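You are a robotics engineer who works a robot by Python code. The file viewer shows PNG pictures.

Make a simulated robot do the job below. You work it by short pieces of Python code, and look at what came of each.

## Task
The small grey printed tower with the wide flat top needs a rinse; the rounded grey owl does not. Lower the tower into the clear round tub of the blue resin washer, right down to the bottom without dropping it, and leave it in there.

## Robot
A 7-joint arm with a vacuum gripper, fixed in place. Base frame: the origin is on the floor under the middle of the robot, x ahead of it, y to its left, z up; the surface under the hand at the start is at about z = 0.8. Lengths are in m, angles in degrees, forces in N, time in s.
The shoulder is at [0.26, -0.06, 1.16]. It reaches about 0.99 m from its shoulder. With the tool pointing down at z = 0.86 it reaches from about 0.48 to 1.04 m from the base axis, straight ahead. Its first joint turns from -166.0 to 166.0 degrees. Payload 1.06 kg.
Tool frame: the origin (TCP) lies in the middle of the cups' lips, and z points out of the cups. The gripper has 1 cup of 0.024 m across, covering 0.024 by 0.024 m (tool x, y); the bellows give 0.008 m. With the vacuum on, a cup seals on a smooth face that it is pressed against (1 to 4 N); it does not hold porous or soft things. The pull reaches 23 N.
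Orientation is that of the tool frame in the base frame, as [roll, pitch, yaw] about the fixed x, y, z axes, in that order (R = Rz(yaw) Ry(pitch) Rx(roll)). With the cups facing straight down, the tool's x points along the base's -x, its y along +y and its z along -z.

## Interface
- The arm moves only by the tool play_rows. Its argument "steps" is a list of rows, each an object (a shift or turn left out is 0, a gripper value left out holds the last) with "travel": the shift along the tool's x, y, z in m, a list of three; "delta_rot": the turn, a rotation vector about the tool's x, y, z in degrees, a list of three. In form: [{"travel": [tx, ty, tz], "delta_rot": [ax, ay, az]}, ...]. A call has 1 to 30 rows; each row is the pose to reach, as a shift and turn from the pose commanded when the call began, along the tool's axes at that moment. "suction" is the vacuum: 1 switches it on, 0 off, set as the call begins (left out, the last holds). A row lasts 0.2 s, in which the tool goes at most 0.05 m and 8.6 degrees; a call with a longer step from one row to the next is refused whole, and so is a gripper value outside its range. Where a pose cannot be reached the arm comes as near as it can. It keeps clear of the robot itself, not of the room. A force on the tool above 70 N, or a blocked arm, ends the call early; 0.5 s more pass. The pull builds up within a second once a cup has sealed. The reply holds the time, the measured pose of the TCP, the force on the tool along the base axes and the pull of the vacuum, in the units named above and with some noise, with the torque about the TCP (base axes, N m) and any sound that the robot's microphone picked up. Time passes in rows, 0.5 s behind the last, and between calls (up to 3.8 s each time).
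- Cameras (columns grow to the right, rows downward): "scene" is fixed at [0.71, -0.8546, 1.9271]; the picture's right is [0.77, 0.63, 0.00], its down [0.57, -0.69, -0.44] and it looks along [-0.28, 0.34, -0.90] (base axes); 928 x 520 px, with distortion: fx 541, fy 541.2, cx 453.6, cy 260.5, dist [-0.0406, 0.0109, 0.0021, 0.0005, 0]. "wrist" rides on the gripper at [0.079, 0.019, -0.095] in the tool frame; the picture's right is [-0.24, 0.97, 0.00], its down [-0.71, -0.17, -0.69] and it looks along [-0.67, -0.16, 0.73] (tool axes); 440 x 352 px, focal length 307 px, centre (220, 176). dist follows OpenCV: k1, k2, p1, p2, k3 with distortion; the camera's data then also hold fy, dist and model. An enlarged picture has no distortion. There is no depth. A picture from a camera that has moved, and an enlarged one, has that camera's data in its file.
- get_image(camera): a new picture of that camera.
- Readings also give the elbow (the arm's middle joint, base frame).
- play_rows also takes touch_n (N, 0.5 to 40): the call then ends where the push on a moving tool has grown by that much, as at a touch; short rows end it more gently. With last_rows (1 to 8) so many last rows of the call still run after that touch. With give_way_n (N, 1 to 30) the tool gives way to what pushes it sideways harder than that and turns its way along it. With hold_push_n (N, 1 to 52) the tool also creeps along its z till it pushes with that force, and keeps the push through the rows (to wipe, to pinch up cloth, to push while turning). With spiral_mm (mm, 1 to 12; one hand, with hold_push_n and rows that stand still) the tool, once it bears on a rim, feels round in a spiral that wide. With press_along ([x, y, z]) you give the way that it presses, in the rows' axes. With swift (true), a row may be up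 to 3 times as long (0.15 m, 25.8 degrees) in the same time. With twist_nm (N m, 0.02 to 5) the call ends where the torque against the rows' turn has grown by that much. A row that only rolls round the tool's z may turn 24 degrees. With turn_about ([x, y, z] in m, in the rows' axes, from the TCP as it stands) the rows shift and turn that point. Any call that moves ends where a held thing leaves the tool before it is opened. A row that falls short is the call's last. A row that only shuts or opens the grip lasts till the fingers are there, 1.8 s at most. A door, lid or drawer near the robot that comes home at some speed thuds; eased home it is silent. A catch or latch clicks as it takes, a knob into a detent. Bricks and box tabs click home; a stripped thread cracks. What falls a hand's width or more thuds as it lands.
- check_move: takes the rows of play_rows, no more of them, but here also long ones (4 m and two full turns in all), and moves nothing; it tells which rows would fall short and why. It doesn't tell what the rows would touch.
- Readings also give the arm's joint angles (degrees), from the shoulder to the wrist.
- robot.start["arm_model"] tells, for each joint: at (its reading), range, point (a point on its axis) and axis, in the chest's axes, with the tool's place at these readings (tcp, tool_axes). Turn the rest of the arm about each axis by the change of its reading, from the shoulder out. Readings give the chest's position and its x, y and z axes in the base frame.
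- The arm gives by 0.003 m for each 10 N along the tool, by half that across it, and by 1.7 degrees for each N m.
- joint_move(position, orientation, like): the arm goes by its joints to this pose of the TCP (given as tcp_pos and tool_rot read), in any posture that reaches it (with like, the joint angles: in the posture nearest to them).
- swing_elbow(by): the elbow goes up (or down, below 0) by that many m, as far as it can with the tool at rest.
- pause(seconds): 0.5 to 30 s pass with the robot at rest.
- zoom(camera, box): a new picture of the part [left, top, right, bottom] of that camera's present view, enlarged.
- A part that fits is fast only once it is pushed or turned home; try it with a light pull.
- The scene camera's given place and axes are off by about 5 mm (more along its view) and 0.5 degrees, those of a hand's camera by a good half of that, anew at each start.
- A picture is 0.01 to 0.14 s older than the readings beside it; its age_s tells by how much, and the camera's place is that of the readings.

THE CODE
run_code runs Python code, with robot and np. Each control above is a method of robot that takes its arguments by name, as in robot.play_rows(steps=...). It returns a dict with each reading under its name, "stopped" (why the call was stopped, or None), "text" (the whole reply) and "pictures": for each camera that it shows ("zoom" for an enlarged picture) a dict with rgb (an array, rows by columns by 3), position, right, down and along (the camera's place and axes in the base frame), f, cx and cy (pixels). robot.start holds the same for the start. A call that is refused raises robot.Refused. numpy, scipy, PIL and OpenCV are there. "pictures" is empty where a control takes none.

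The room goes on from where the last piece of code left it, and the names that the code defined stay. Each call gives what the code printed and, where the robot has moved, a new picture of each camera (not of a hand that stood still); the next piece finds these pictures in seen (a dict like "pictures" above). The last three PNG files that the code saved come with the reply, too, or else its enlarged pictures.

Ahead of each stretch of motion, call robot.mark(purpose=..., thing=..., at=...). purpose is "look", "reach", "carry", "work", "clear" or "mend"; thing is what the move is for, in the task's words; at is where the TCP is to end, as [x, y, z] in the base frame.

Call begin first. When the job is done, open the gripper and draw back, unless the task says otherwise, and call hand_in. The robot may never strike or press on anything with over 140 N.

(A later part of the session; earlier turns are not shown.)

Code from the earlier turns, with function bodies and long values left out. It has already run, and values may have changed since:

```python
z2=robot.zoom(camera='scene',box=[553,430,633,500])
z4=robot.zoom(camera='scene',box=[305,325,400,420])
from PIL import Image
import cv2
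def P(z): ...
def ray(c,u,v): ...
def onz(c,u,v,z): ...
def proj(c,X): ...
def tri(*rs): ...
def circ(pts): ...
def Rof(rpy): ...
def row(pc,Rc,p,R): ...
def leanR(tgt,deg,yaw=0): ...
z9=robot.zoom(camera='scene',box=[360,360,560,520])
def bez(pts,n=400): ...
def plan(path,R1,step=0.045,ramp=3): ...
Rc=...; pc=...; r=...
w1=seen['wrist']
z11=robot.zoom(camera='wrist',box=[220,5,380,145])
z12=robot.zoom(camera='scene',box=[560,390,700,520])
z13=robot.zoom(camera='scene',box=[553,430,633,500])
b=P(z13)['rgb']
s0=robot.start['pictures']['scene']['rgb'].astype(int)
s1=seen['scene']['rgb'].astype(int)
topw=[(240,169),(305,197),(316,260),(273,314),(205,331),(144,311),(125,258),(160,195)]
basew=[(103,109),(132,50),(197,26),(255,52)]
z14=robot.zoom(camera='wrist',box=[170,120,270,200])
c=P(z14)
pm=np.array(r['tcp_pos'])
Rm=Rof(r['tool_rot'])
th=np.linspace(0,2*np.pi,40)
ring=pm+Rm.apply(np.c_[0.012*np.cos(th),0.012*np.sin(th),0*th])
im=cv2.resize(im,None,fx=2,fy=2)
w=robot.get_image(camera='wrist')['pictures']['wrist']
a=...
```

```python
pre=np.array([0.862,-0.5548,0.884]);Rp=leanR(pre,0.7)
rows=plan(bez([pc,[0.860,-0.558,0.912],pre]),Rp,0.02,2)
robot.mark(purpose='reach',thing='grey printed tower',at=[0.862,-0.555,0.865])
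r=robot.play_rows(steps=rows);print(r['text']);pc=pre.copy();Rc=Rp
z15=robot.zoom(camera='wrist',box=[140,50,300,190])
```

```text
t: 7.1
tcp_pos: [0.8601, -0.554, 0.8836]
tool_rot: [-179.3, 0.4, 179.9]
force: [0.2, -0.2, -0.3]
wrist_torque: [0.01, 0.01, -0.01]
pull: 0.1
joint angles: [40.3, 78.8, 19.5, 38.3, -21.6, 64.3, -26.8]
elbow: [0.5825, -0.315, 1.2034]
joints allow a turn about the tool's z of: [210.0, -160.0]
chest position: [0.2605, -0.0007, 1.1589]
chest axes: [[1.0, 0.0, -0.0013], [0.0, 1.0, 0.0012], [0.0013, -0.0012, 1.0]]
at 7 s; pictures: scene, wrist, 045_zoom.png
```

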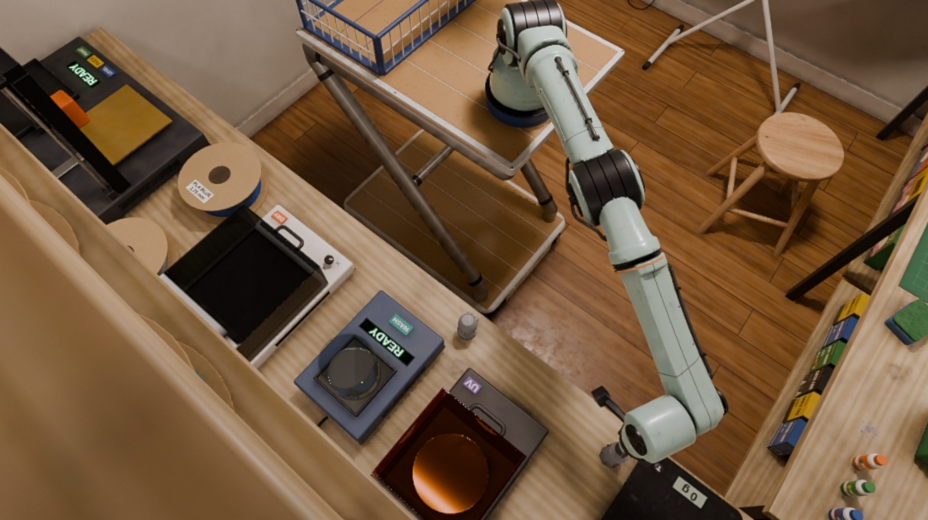

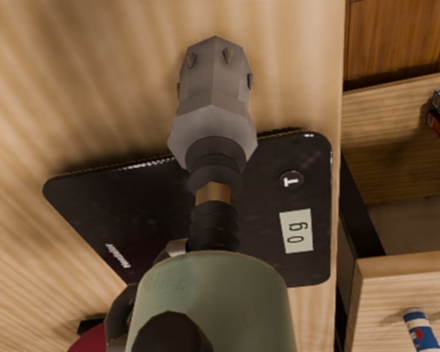

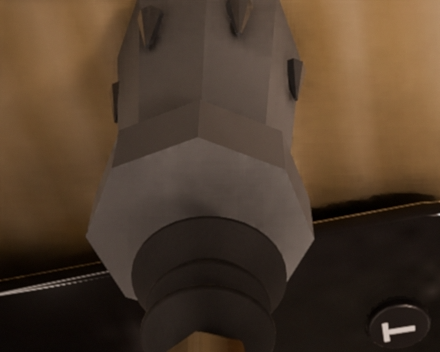

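```python
c=P(z15)
tw=[(198,137),(284,168),(314,238),(87,236),(113,167),(127,297)]
for zz in (0.86,0.865,0.87,0.875):
    print(zz,circ([onz(c,u,v,zz) for u,v in tw]))
for a,b in (((240,169),(198,137)),((305,197),(284,168)),((316,260),(314,238)),((160,195),(113,167)),((125,258),(87,236))):
    print(tri(ray(P(z11),*a),ray(c,*b)))
print('cup',circ([onz(c,u,v,0.8836) for u,v in ((131,275),(208,216),(287,275),(150,238),(266,236))]))
```

```text
0.86 (array([ 0.8663, -0.5582,  0.0216]), np.float64(0.0001))
0.865 (array([ 0.8625, -0.5571,  0.0206]), np.float64(0.0001))
0.87 (array([ 0.8588, -0.556 ,  0.0197]), np.float64(0.0001))
0.875 (array([ 0.855 , -0.5549,  0.0188]), np.float64(0.0001))
(array([ 0.8422, -0.552 ,  0.8662]), [0.0004, 0.0004])
(array([ 0.8511, -0.5396,  0.8665]), [0.0005, 0.0005])
(array([ 0.8673, -0.5369,  0.8661]), [0.0006, 0.0006])
(array([ 0.8459, -0.568 ,  0.8638]), [0.0004, 0.0004])
(array([ 0.8587, -0.5773,  0.8646]), [0.0007, 0.0007])
cup (array([ 0.8571, -0.5536,  0.0123]), np.float64(0.0002))
at 7 s; pictures: none, as the robot has not moved
```

```python
print({a:b for a,b in c.items() if a!='rgb'})
Rm=Rof(r['tool_rot'])
tcpc=c['position']-Rm.apply([0.079,0.019,-0.095]);print(tcpc)
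cc=circ([onz(c,u,v,tcpc[2]) for u,v in ((131,275),(208,216),(287,275),(150,238),(266,236))]);print(cc)
print(np.array([0.8621,-0.557,0.8655])-np.r_[cc[0][:2],tcpc[2]])
```

```text
{'position': array([ 0.7794, -0.5322,  0.976 ]), 'right': array([ 0.2354,  0.9719, -0.0093]), 'down': array([ 0.7027, -0.1635,  0.6925]), 'along': array([ 0.6716, -0.1696, -0.7213]), 'f': 772.3, 'cx': 220.0, 'cy': 316.8, 'age_s': 0.084}
[ 0.85902432 -0.5524982   0.88179304]
(array([ 0.8586, -0.5541,  0.0126]), np.float64(0.0002))
[ 0.0035     -0.0029     -0.01629304]
at 7 s; pictures: none, as the robot has not moved
```

```python
tg=pc+[0.003,-0.0028,0]
rows=[row(pc,Rc,tg-[0,0,d],Rc) for d in (0.007,0.012,0.015,0.017,0.019,0.021,0.023,0.025)]
robot.mark(purpose='reach',thing='grey printed tower',at=[0.863,-0.556,0.862])
r=robot.play_rows(steps=[dict(q,suction=1) for q in rows],touch_n=3);print(r['text'])
```

```text
Traceback (most recent call last):
  File "code14", line 5, in <module>
    r=robot.play_rows(steps=[dict(q,suction=1) for q in rows],touch_n=3);print(r['text'])
Refused: a row must be an object with the names that the interface gives
at 7 s; pictures: none, as the robot has not moved
```

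```python
r=robot.play_rows(steps=rows,suction=1,touch_n=3);print(r['text'])
```

```text
t: 8.7
tcp_pos: [0.8629, -0.5577, 0.8692]
tool_rot: [-179.4, 0.3, 179.9]
force: [-0.1, 0.0, 0.5]
wrist_torque: [0.02, 0.01, 0.01]
pull: 22.9
joint angles: [39.7, 82.8, 20.9, 31.8, -22.9, 66.8, -27.7]
elbow: [0.5882, -0.3136, 1.1743]
joints allow a turn about the tool's z of: [210.0, -150.0]
chest position: [0.2606, -0.0006, 1.1586]
chest axes: [[1.0, 0.0, -0.0008], [0.0, 1.0, 0.0006], [0.0008, -0.0006, 1.0]]
stopped in row 5: the force on the tool changed by as much as was asked; the commanded pose now lies on the row's line, as far along as the tool got
at 9 s; pictures: scene, wrist
```

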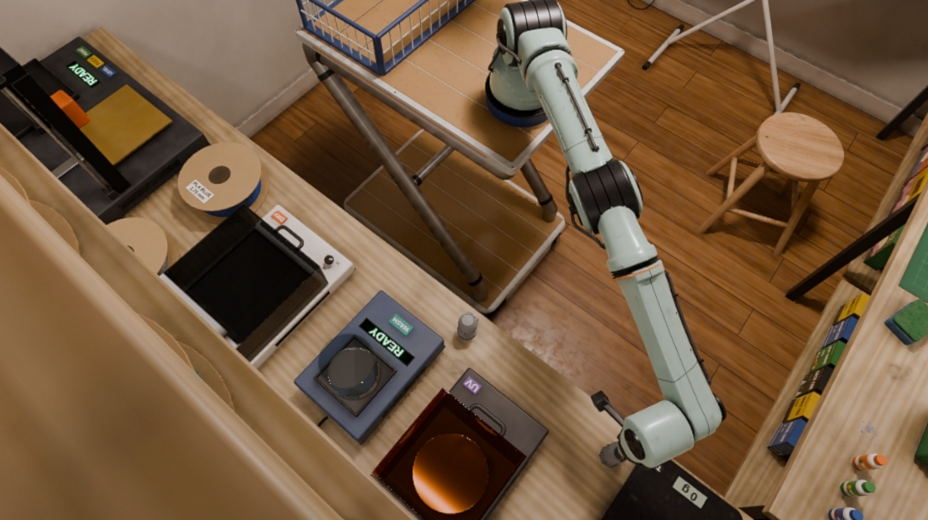

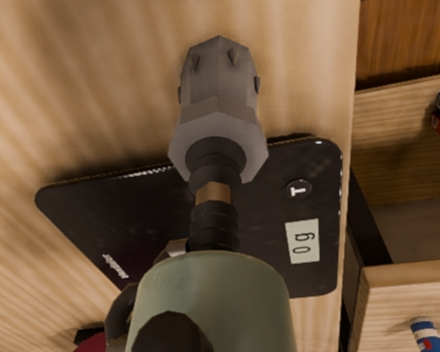

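```python
pc=np.array([tg[0],tg[1],0.8692])
b=onz(P(z9),413,148,0.845);print(b)
for zz in (0.93,0.95,0.97,0.99):print(onz(P(z9),410,90,zz),onz(P(z9),678,312,zz))
for zz in (1.1,1.3):print('shelf edge',onz(P(z9),0,212,zz),onz(P(z9),315,515,zz))
z16=robot.zoom(camera='scene',box=[305,325,400,420])
print(np.abs(P(z16)['rgb'].astype(int)-P(z4)['rgb']).mean())
over=np.array([0.383,-0.763,1.06])
path=bez([pc,pc+[-0.005,0.005,0.2],[0.72,-0.56,1.12],[0.40,-0.70,1.15],over])
print(path[::25].round(3))
rows=plan(path,Rc,0.042,4);print(len(rows),robot.check_move(steps=rows)['text'])
```

```text
[ 0.56031467 -0.7014467   0.845     ]
[ 0.54976348 -0.68939242  0.93      ] [ 0.73955481 -0.68955255  0.93      ]
[ 0.55297754 -0.69270618  0.95      ] [ 0.73896199 -0.6928631   0.95      ]
[ 0.55619159 -0.69601994  0.97      ] [ 0.73836918 -0.69617365  0.97      ]
[ 0.55940564 -0.6993337   0.99      ] [ 0.73777636 -0.6994842   0.99      ]
shelf edge [ 0.46672499 -0.88084199  1.1       ] [ 0.6623884 -0.8834939  1.1      ]
shelf edge [ 0.52555101 -0.87449645  1.3       ] [ 0.6739013 -0.8765071  1.3      ]
0.8370161263480229
[[ 0.865 -0.558  0.869]
 [ 0.861 -0.557  0.916]
 [ 0.85  -0.557  0.956]
 [ 0.832 -0.559  0.991]
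 [ 0.808 -0.564  1.021]
 [ 0.779 -0.57   1.046]
 [ 0.744 -0.58   1.066]
 [ 0.705 -0.592  1.083]
 [ 0.662 -0.606  1.096]
 [ 0.617 -0.623  1.105]
 [ 0.572 -0.642  1.11 ]
 [ 0.527 -0.662  1.112]
 [ 0.484 -0.684  1.11 ]
 [ 0.446 -0.705  1.104]
 [ 0.415 -0.727  1.094]
 [ 0.393 -0.746  1.079]]
20 every row is in reach
at 9 s; pictures: scene, wrist, 049_zoom.png
```

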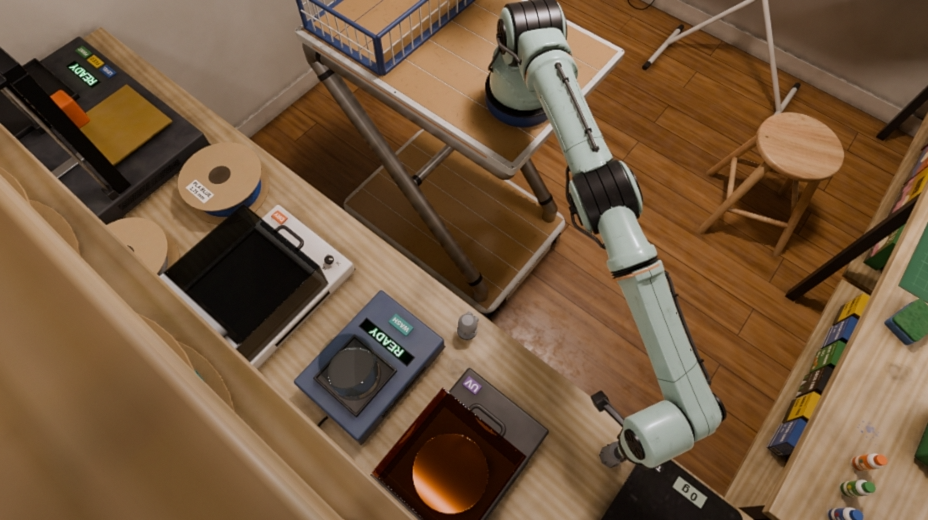

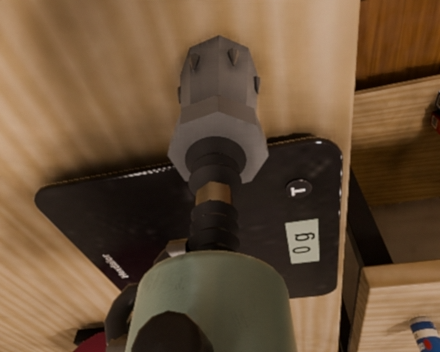

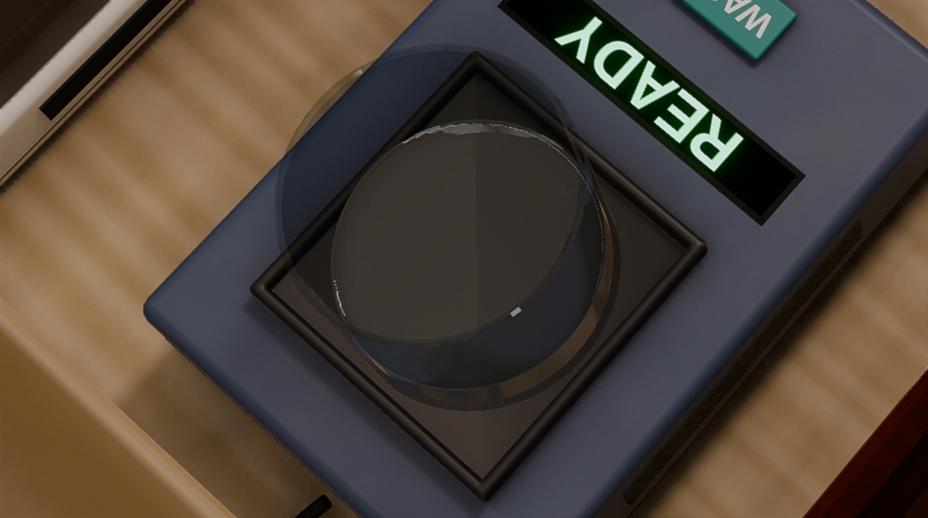

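```python
robot.mark(purpose='carry',thing='grey printed tower',at=over.tolist())
r=robot.play_rows(steps=rows);print(r['text']);pc=over.copy()
z17=robot.zoom(camera='wrist',box=[80,0,360,220])
z18=robot.zoom(camera='scene',box=[280,290,420,430])
```

```text
t: 13.8
tcp_pos: [0.3833, -0.763, 1.0587]
tool_rot: [-179.5, 0.4, -179.9]
force: [-0.3, 0.2, -1.0]
wrist_torque: [0.0, -0.01, 0.01]
pull: 22.7
joint angles: [82.4, 53.1, 15.6, 63.4, -13.4, 64.5, -67.2]
elbow: [0.3156, -0.4082, 1.3786]
joints allow a turn about the tool's z of: [260.0, -120.0]
chest position: [0.2604, -0.0008, 1.1586]
chest axes: [[1.0, 0.0, -0.0007], [0.0, 1.0, 0.0008], [0.0007, -0.0008, 1.0]]
at 14 s; pictures: scene, wrist, 053_zoom.png, 054_zoom.png
```

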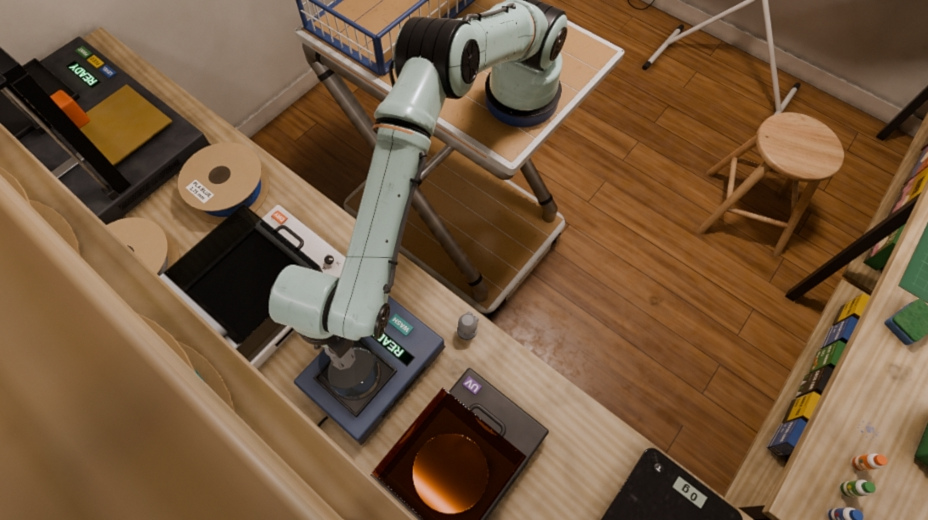

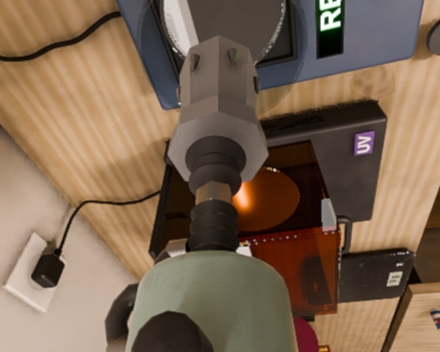

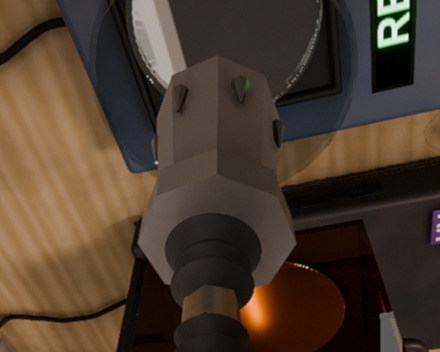

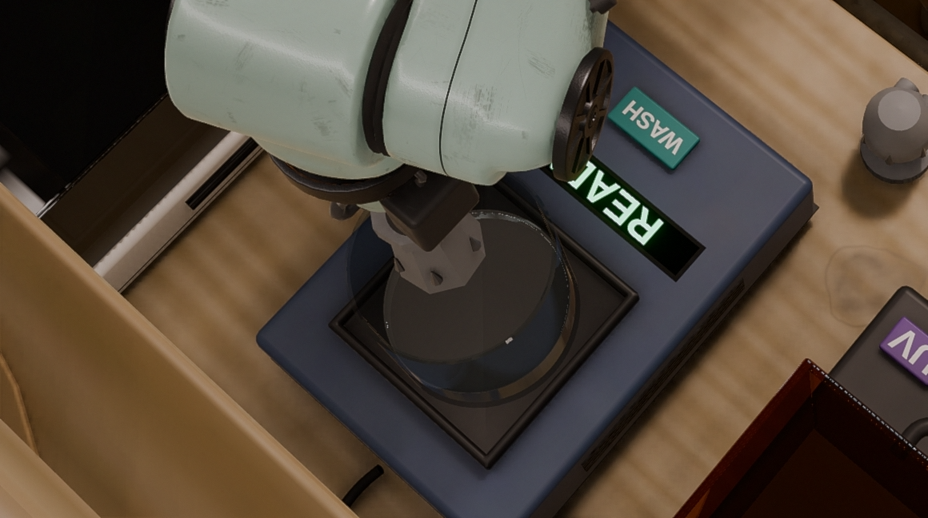

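```python
c=P(z17)
rw=[(96,65),(104,110),(128,152),(351,70),(338,125),(300,168),(103,20)]
for zz in (0.95,0.957,0.965):print(zz,circ([onz(c,u,v,zz) for u,v in rw]))
print('tower base (wrist)',circ([onz(c,u,v,0.989) for u,v in ((173,75),(218,56),(263,74),(157,120))]))
c=P(z18)
print('tower base (scene)',circ([onz(c,u,v,0.989) for u,v in ((431,293),(466,286),(486,256),(480,223),(403,277))]))
print('frame',tri(ray(P(z17),341,92),ray(P(z4),708,247)))
```

```text
0.95 (array([ 0.3863, -0.7622,  0.0535]), np.float64(0.0004))
0.957 (array([ 0.3835, -0.7615,  0.0517]), np.float64(0.0004))
0.965 (array([ 0.3803, -0.7607,  0.0496]), np.float64(0.0004))
tower base (wrist) (array([ 0.3814, -0.7627,  0.0222]), np.float64(0.0))
tower base (scene) (array([ 0.3879, -0.7703,  0.0218]), np.float64(0.0004))
frame (array([ 0.4436, -0.7046,  0.8552]), [0.0041, 0.0041])
at 14 s; pictures: none, as the robot has not moved
```

```python
mid=np.array([0.383,-0.7618,0.952])
robot.mark(purpose='carry',thing='grey printed tower',at=[0.383,-0.762,0.925])
r=robot.play_rows(steps=plan(bez([pc,mid]),Rc,0.025,2));print(r['text']);pc=mid.copy()
if r['stopped'] is None and r['pull']>15 and abs(r['force'][2])<3:
    rows=[row(pc,Rc,pc-[0,0,d],Rc) for d in (0.005,0.010,0.014,0.017,0.020,0.022,0.024,0.026,0.028,0.030,0.032,0.034,0.036,0.038,0.040)]
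    r=robot.play_rows(steps=rows,touch_n=3);print(r['text'])
z19=robot.zoom(camera='wrist',box=[80,0,360,220])
z20=robot.zoom(camera='scene',box=[305,325,400,420])
```

```text
t: 15.4
tcp_pos: [0.3825, -0.7599, 0.9533]
tool_rot: [-179.5, 0.4, -180.0]
force: [-0.3, 0.2, -0.1]
wrist_torque: [0.0, 0.01, 0.0]
pull: 23.3
joint angles: [81.6, 59.9, 13.4, 67.2, -14.0, 53.8, -66.5]
elbow: [0.3228, -0.4333, 1.3335]
joints allow a turn about the tool's z of: [270.0, -130.0]
chest position: [0.2604, -0.0009, 1.1586]
chest axes: [[1.0, 0.0, -0.0007], [0.0, 1.0, 0.0008], [0.0007, -0.0008, 1.0]]
t: 16.9
tcp_pos: [0.3826, -0.7617, 0.9374]
tool_rot: [-179.5, 0.4, -180.0]
force: [-0.2, 0.4, 0.2]
wrist_torque: [-0.03, -0.01, 0.01]
pull: 22.5
joint angles: [81.5, 61.4, 13.2, 66.5, -14.2, 53.0, -66.5]
elbow: [0.3238, -0.4395, 1.3252]
joints allow a turn about the tool's z of: [270.0, -130.0]
chest position: [0.2604, -0.0008, 1.1586]
chest axes: [[1.0, 0.0, -0.0007], [0.0, 1.0, 0.0008], [0.0007, -0.0008, 1.0]]
stopped in row 5: the force on the tool changed by as much as was asked; the commanded pose now lies on the row's line, as far along as the tool got
at 17 s; pictures: scene, wrist, 058_zoom.png, 059_zoom.png
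```

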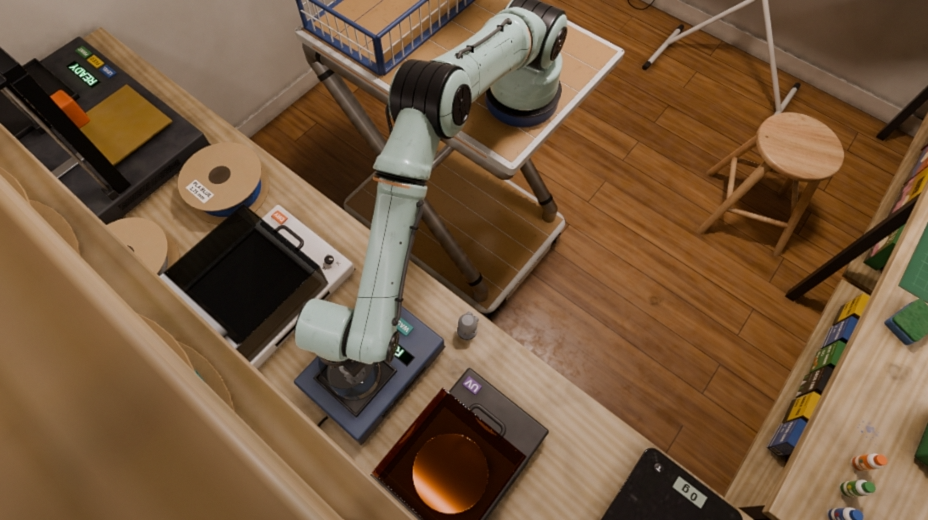

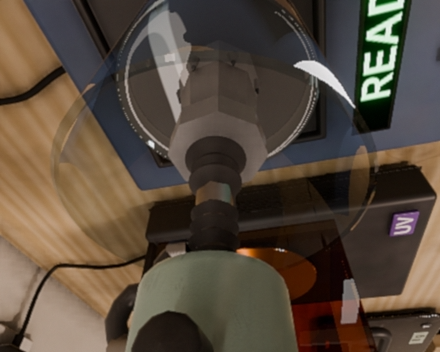

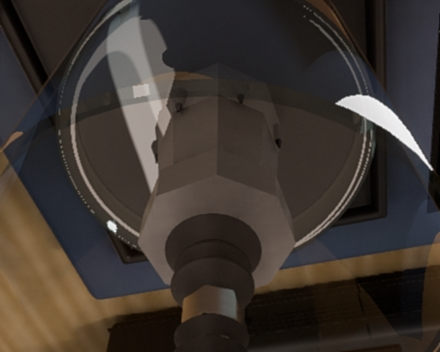

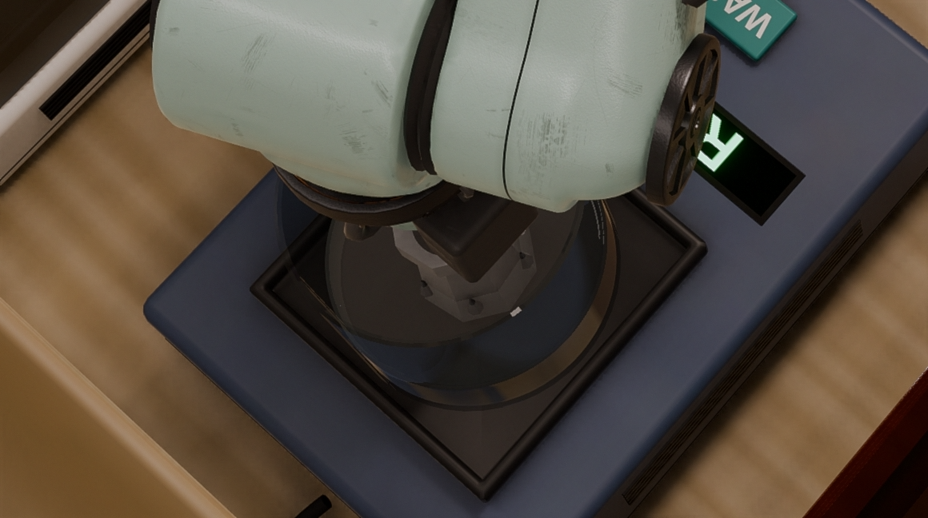

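```python
pc=np.array([0.383,-0.7618,0.9372])
q=row(pc,Rc,pc-[0,0,0.0012],Rc)
r=robot.play_rows(steps=[q,q,q]);print(r['text']);pc=pc-[0,0,0.0012]
```

```text
t: 17.6
tcp_pos: [0.3826, -0.7618, 0.9371]
tool_rot: [-179.5, 0.4, -180.0]
force: [0.7, -0.6, 2.5]
mean force: [0.19, -0.37, 2.43]
wrist_torque: [-0.01, -0.02, 0.01]
pull: 22.9
joint angles: [81.5, 61.4, 13.2, 66.5, -14.2, 53.0, -66.5]
elbow: [0.3238, -0.4395, 1.3252]
joints allow a turn about the tool's z of: [270.0, -130.0]
chest position: [0.2603, -0.0008, 1.1587]
chest axes: [[1.0, 0.0, -0.0006], [0.0, 1.0, 0.0007], [0.0006, -0.0007, 1.0]]
at 18 s; pictures: scene, wrist
```

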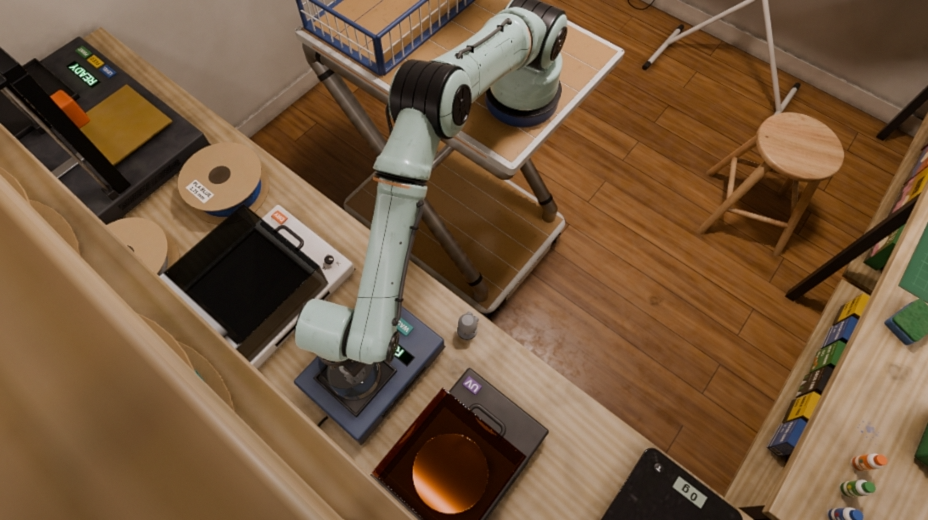

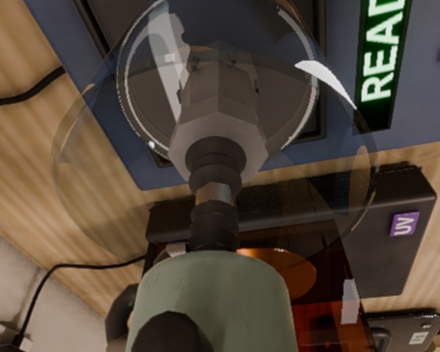

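```python
end=np.array([0.37,-0.68,1.12])
robot.mark(purpose='clear',thing='grey printed tower',at=end.tolist())
q=row(pc,Rc,pc,Rc)
r=robot.play_rows(steps=[q,q],suction=0);print(r['text'])
if r['pull']<1.5:
    rows=plan(bez([pc,pc+[0,0,0.09],pc+[0,0,0.16],end]),Rc,0.035,4)
    r=robot.play_rows(steps=rows);print(r['text']);pc=end.copy()
z21=robot.zoom(camera='scene',box=[305,325,400,420])
z22=robot.zoom(camera='scene',box=[290,290,450,445])
```

```text
t: 18.6
tcp_pos: [0.3823, -0.7602, 0.9368]
tool_rot: [-179.6, 0.4, 179.9]
force: [0.3, 0.6, 0.1]
mean force: [0.27, -0.14, 1.53]
wrist_torque: [0.04, -0.02, -0.01]
pull: 0.0
joint angles: [81.5, 61.4, 13.2, 66.6, -14.2, 52.9, -66.5]
elbow: [0.3238, -0.4395, 1.3252]
joints allow a turn about the tool's z of: [270.0, -130.0]
chest position: [0.2614, -0.0021, 1.1599]
chest axes: [[1.0, 0.0, -0.0008], [0.0, 1.0, 0.0016], [0.0008, -0.0016, 1.0]]
t: 20.9
tcp_pos: [0.37, -0.6801, 1.122]
tool_rot: [-179.5, 0.4, 179.9]
force: [-0.5, 0.4, -0.5]
wrist_torque: [0.0, 0.03, 0.02]
pull: 0.0
joint angles: [82.4, 36.9, 13.2, 83.6, -8.9, 59.9, -67.3]
elbow: [0.3074, -0.3349, 1.4687]
joints allow a turn about the tool's z of: [270.0, -140.0]
chest position: [0.2613, -0.0018, 1.1599]
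chest axes: [[1.0, 0.0, -0.0008], [0.0, 1.0, 0.0012], [0.0008, -0.0012, 1.0]]
at 21 s; pictures: scene, wrist, 065_zoom.png, 066_zoom.png
```

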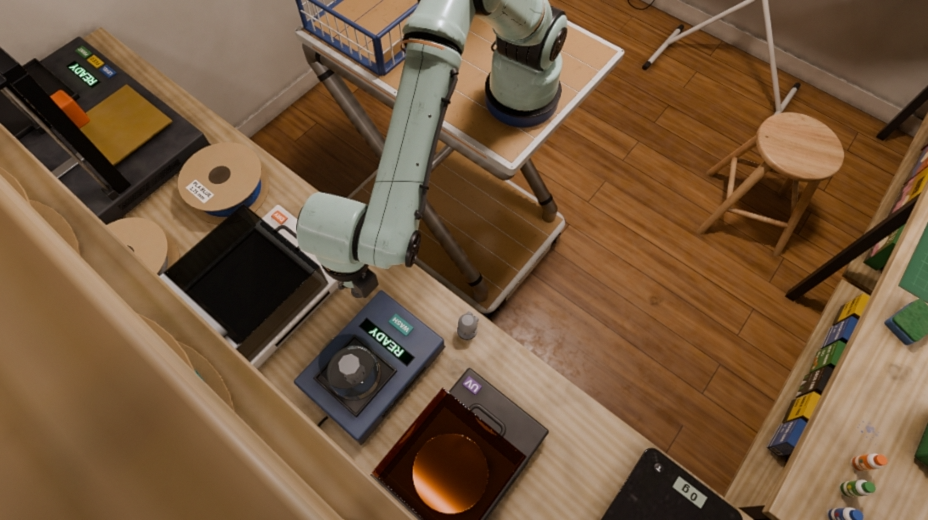

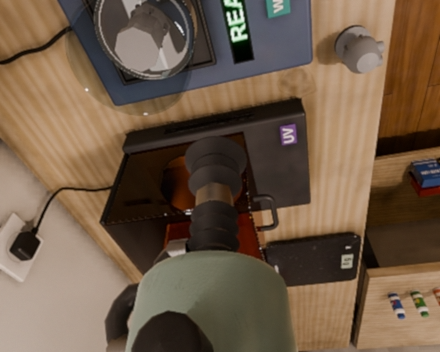

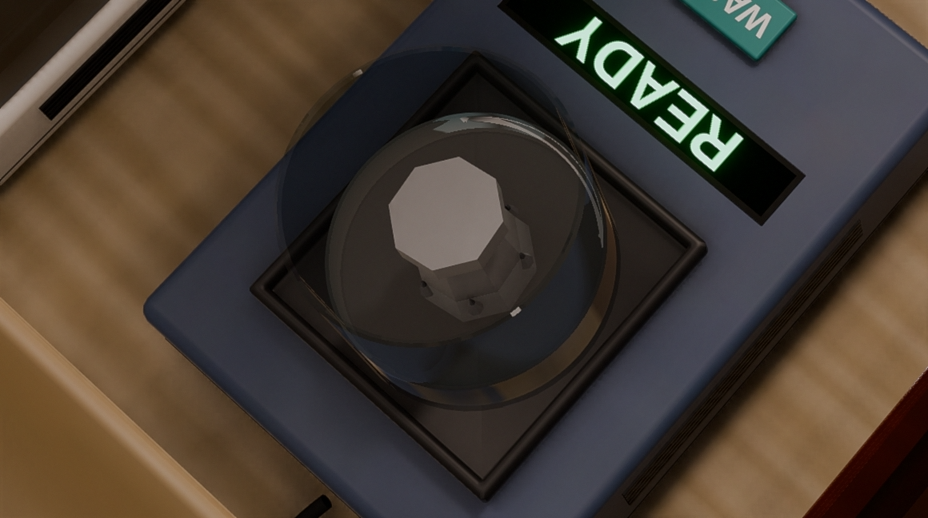

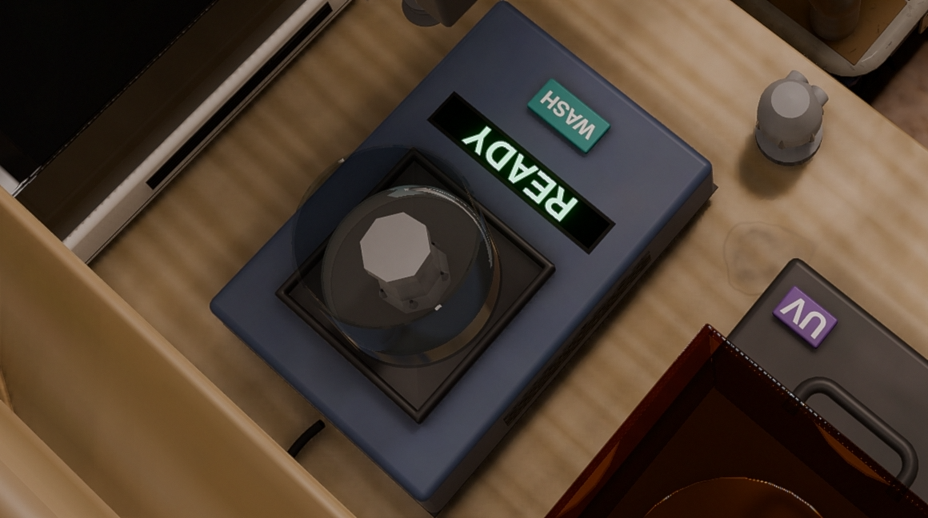

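Request:
hand_in()

```text
Handed in.
```

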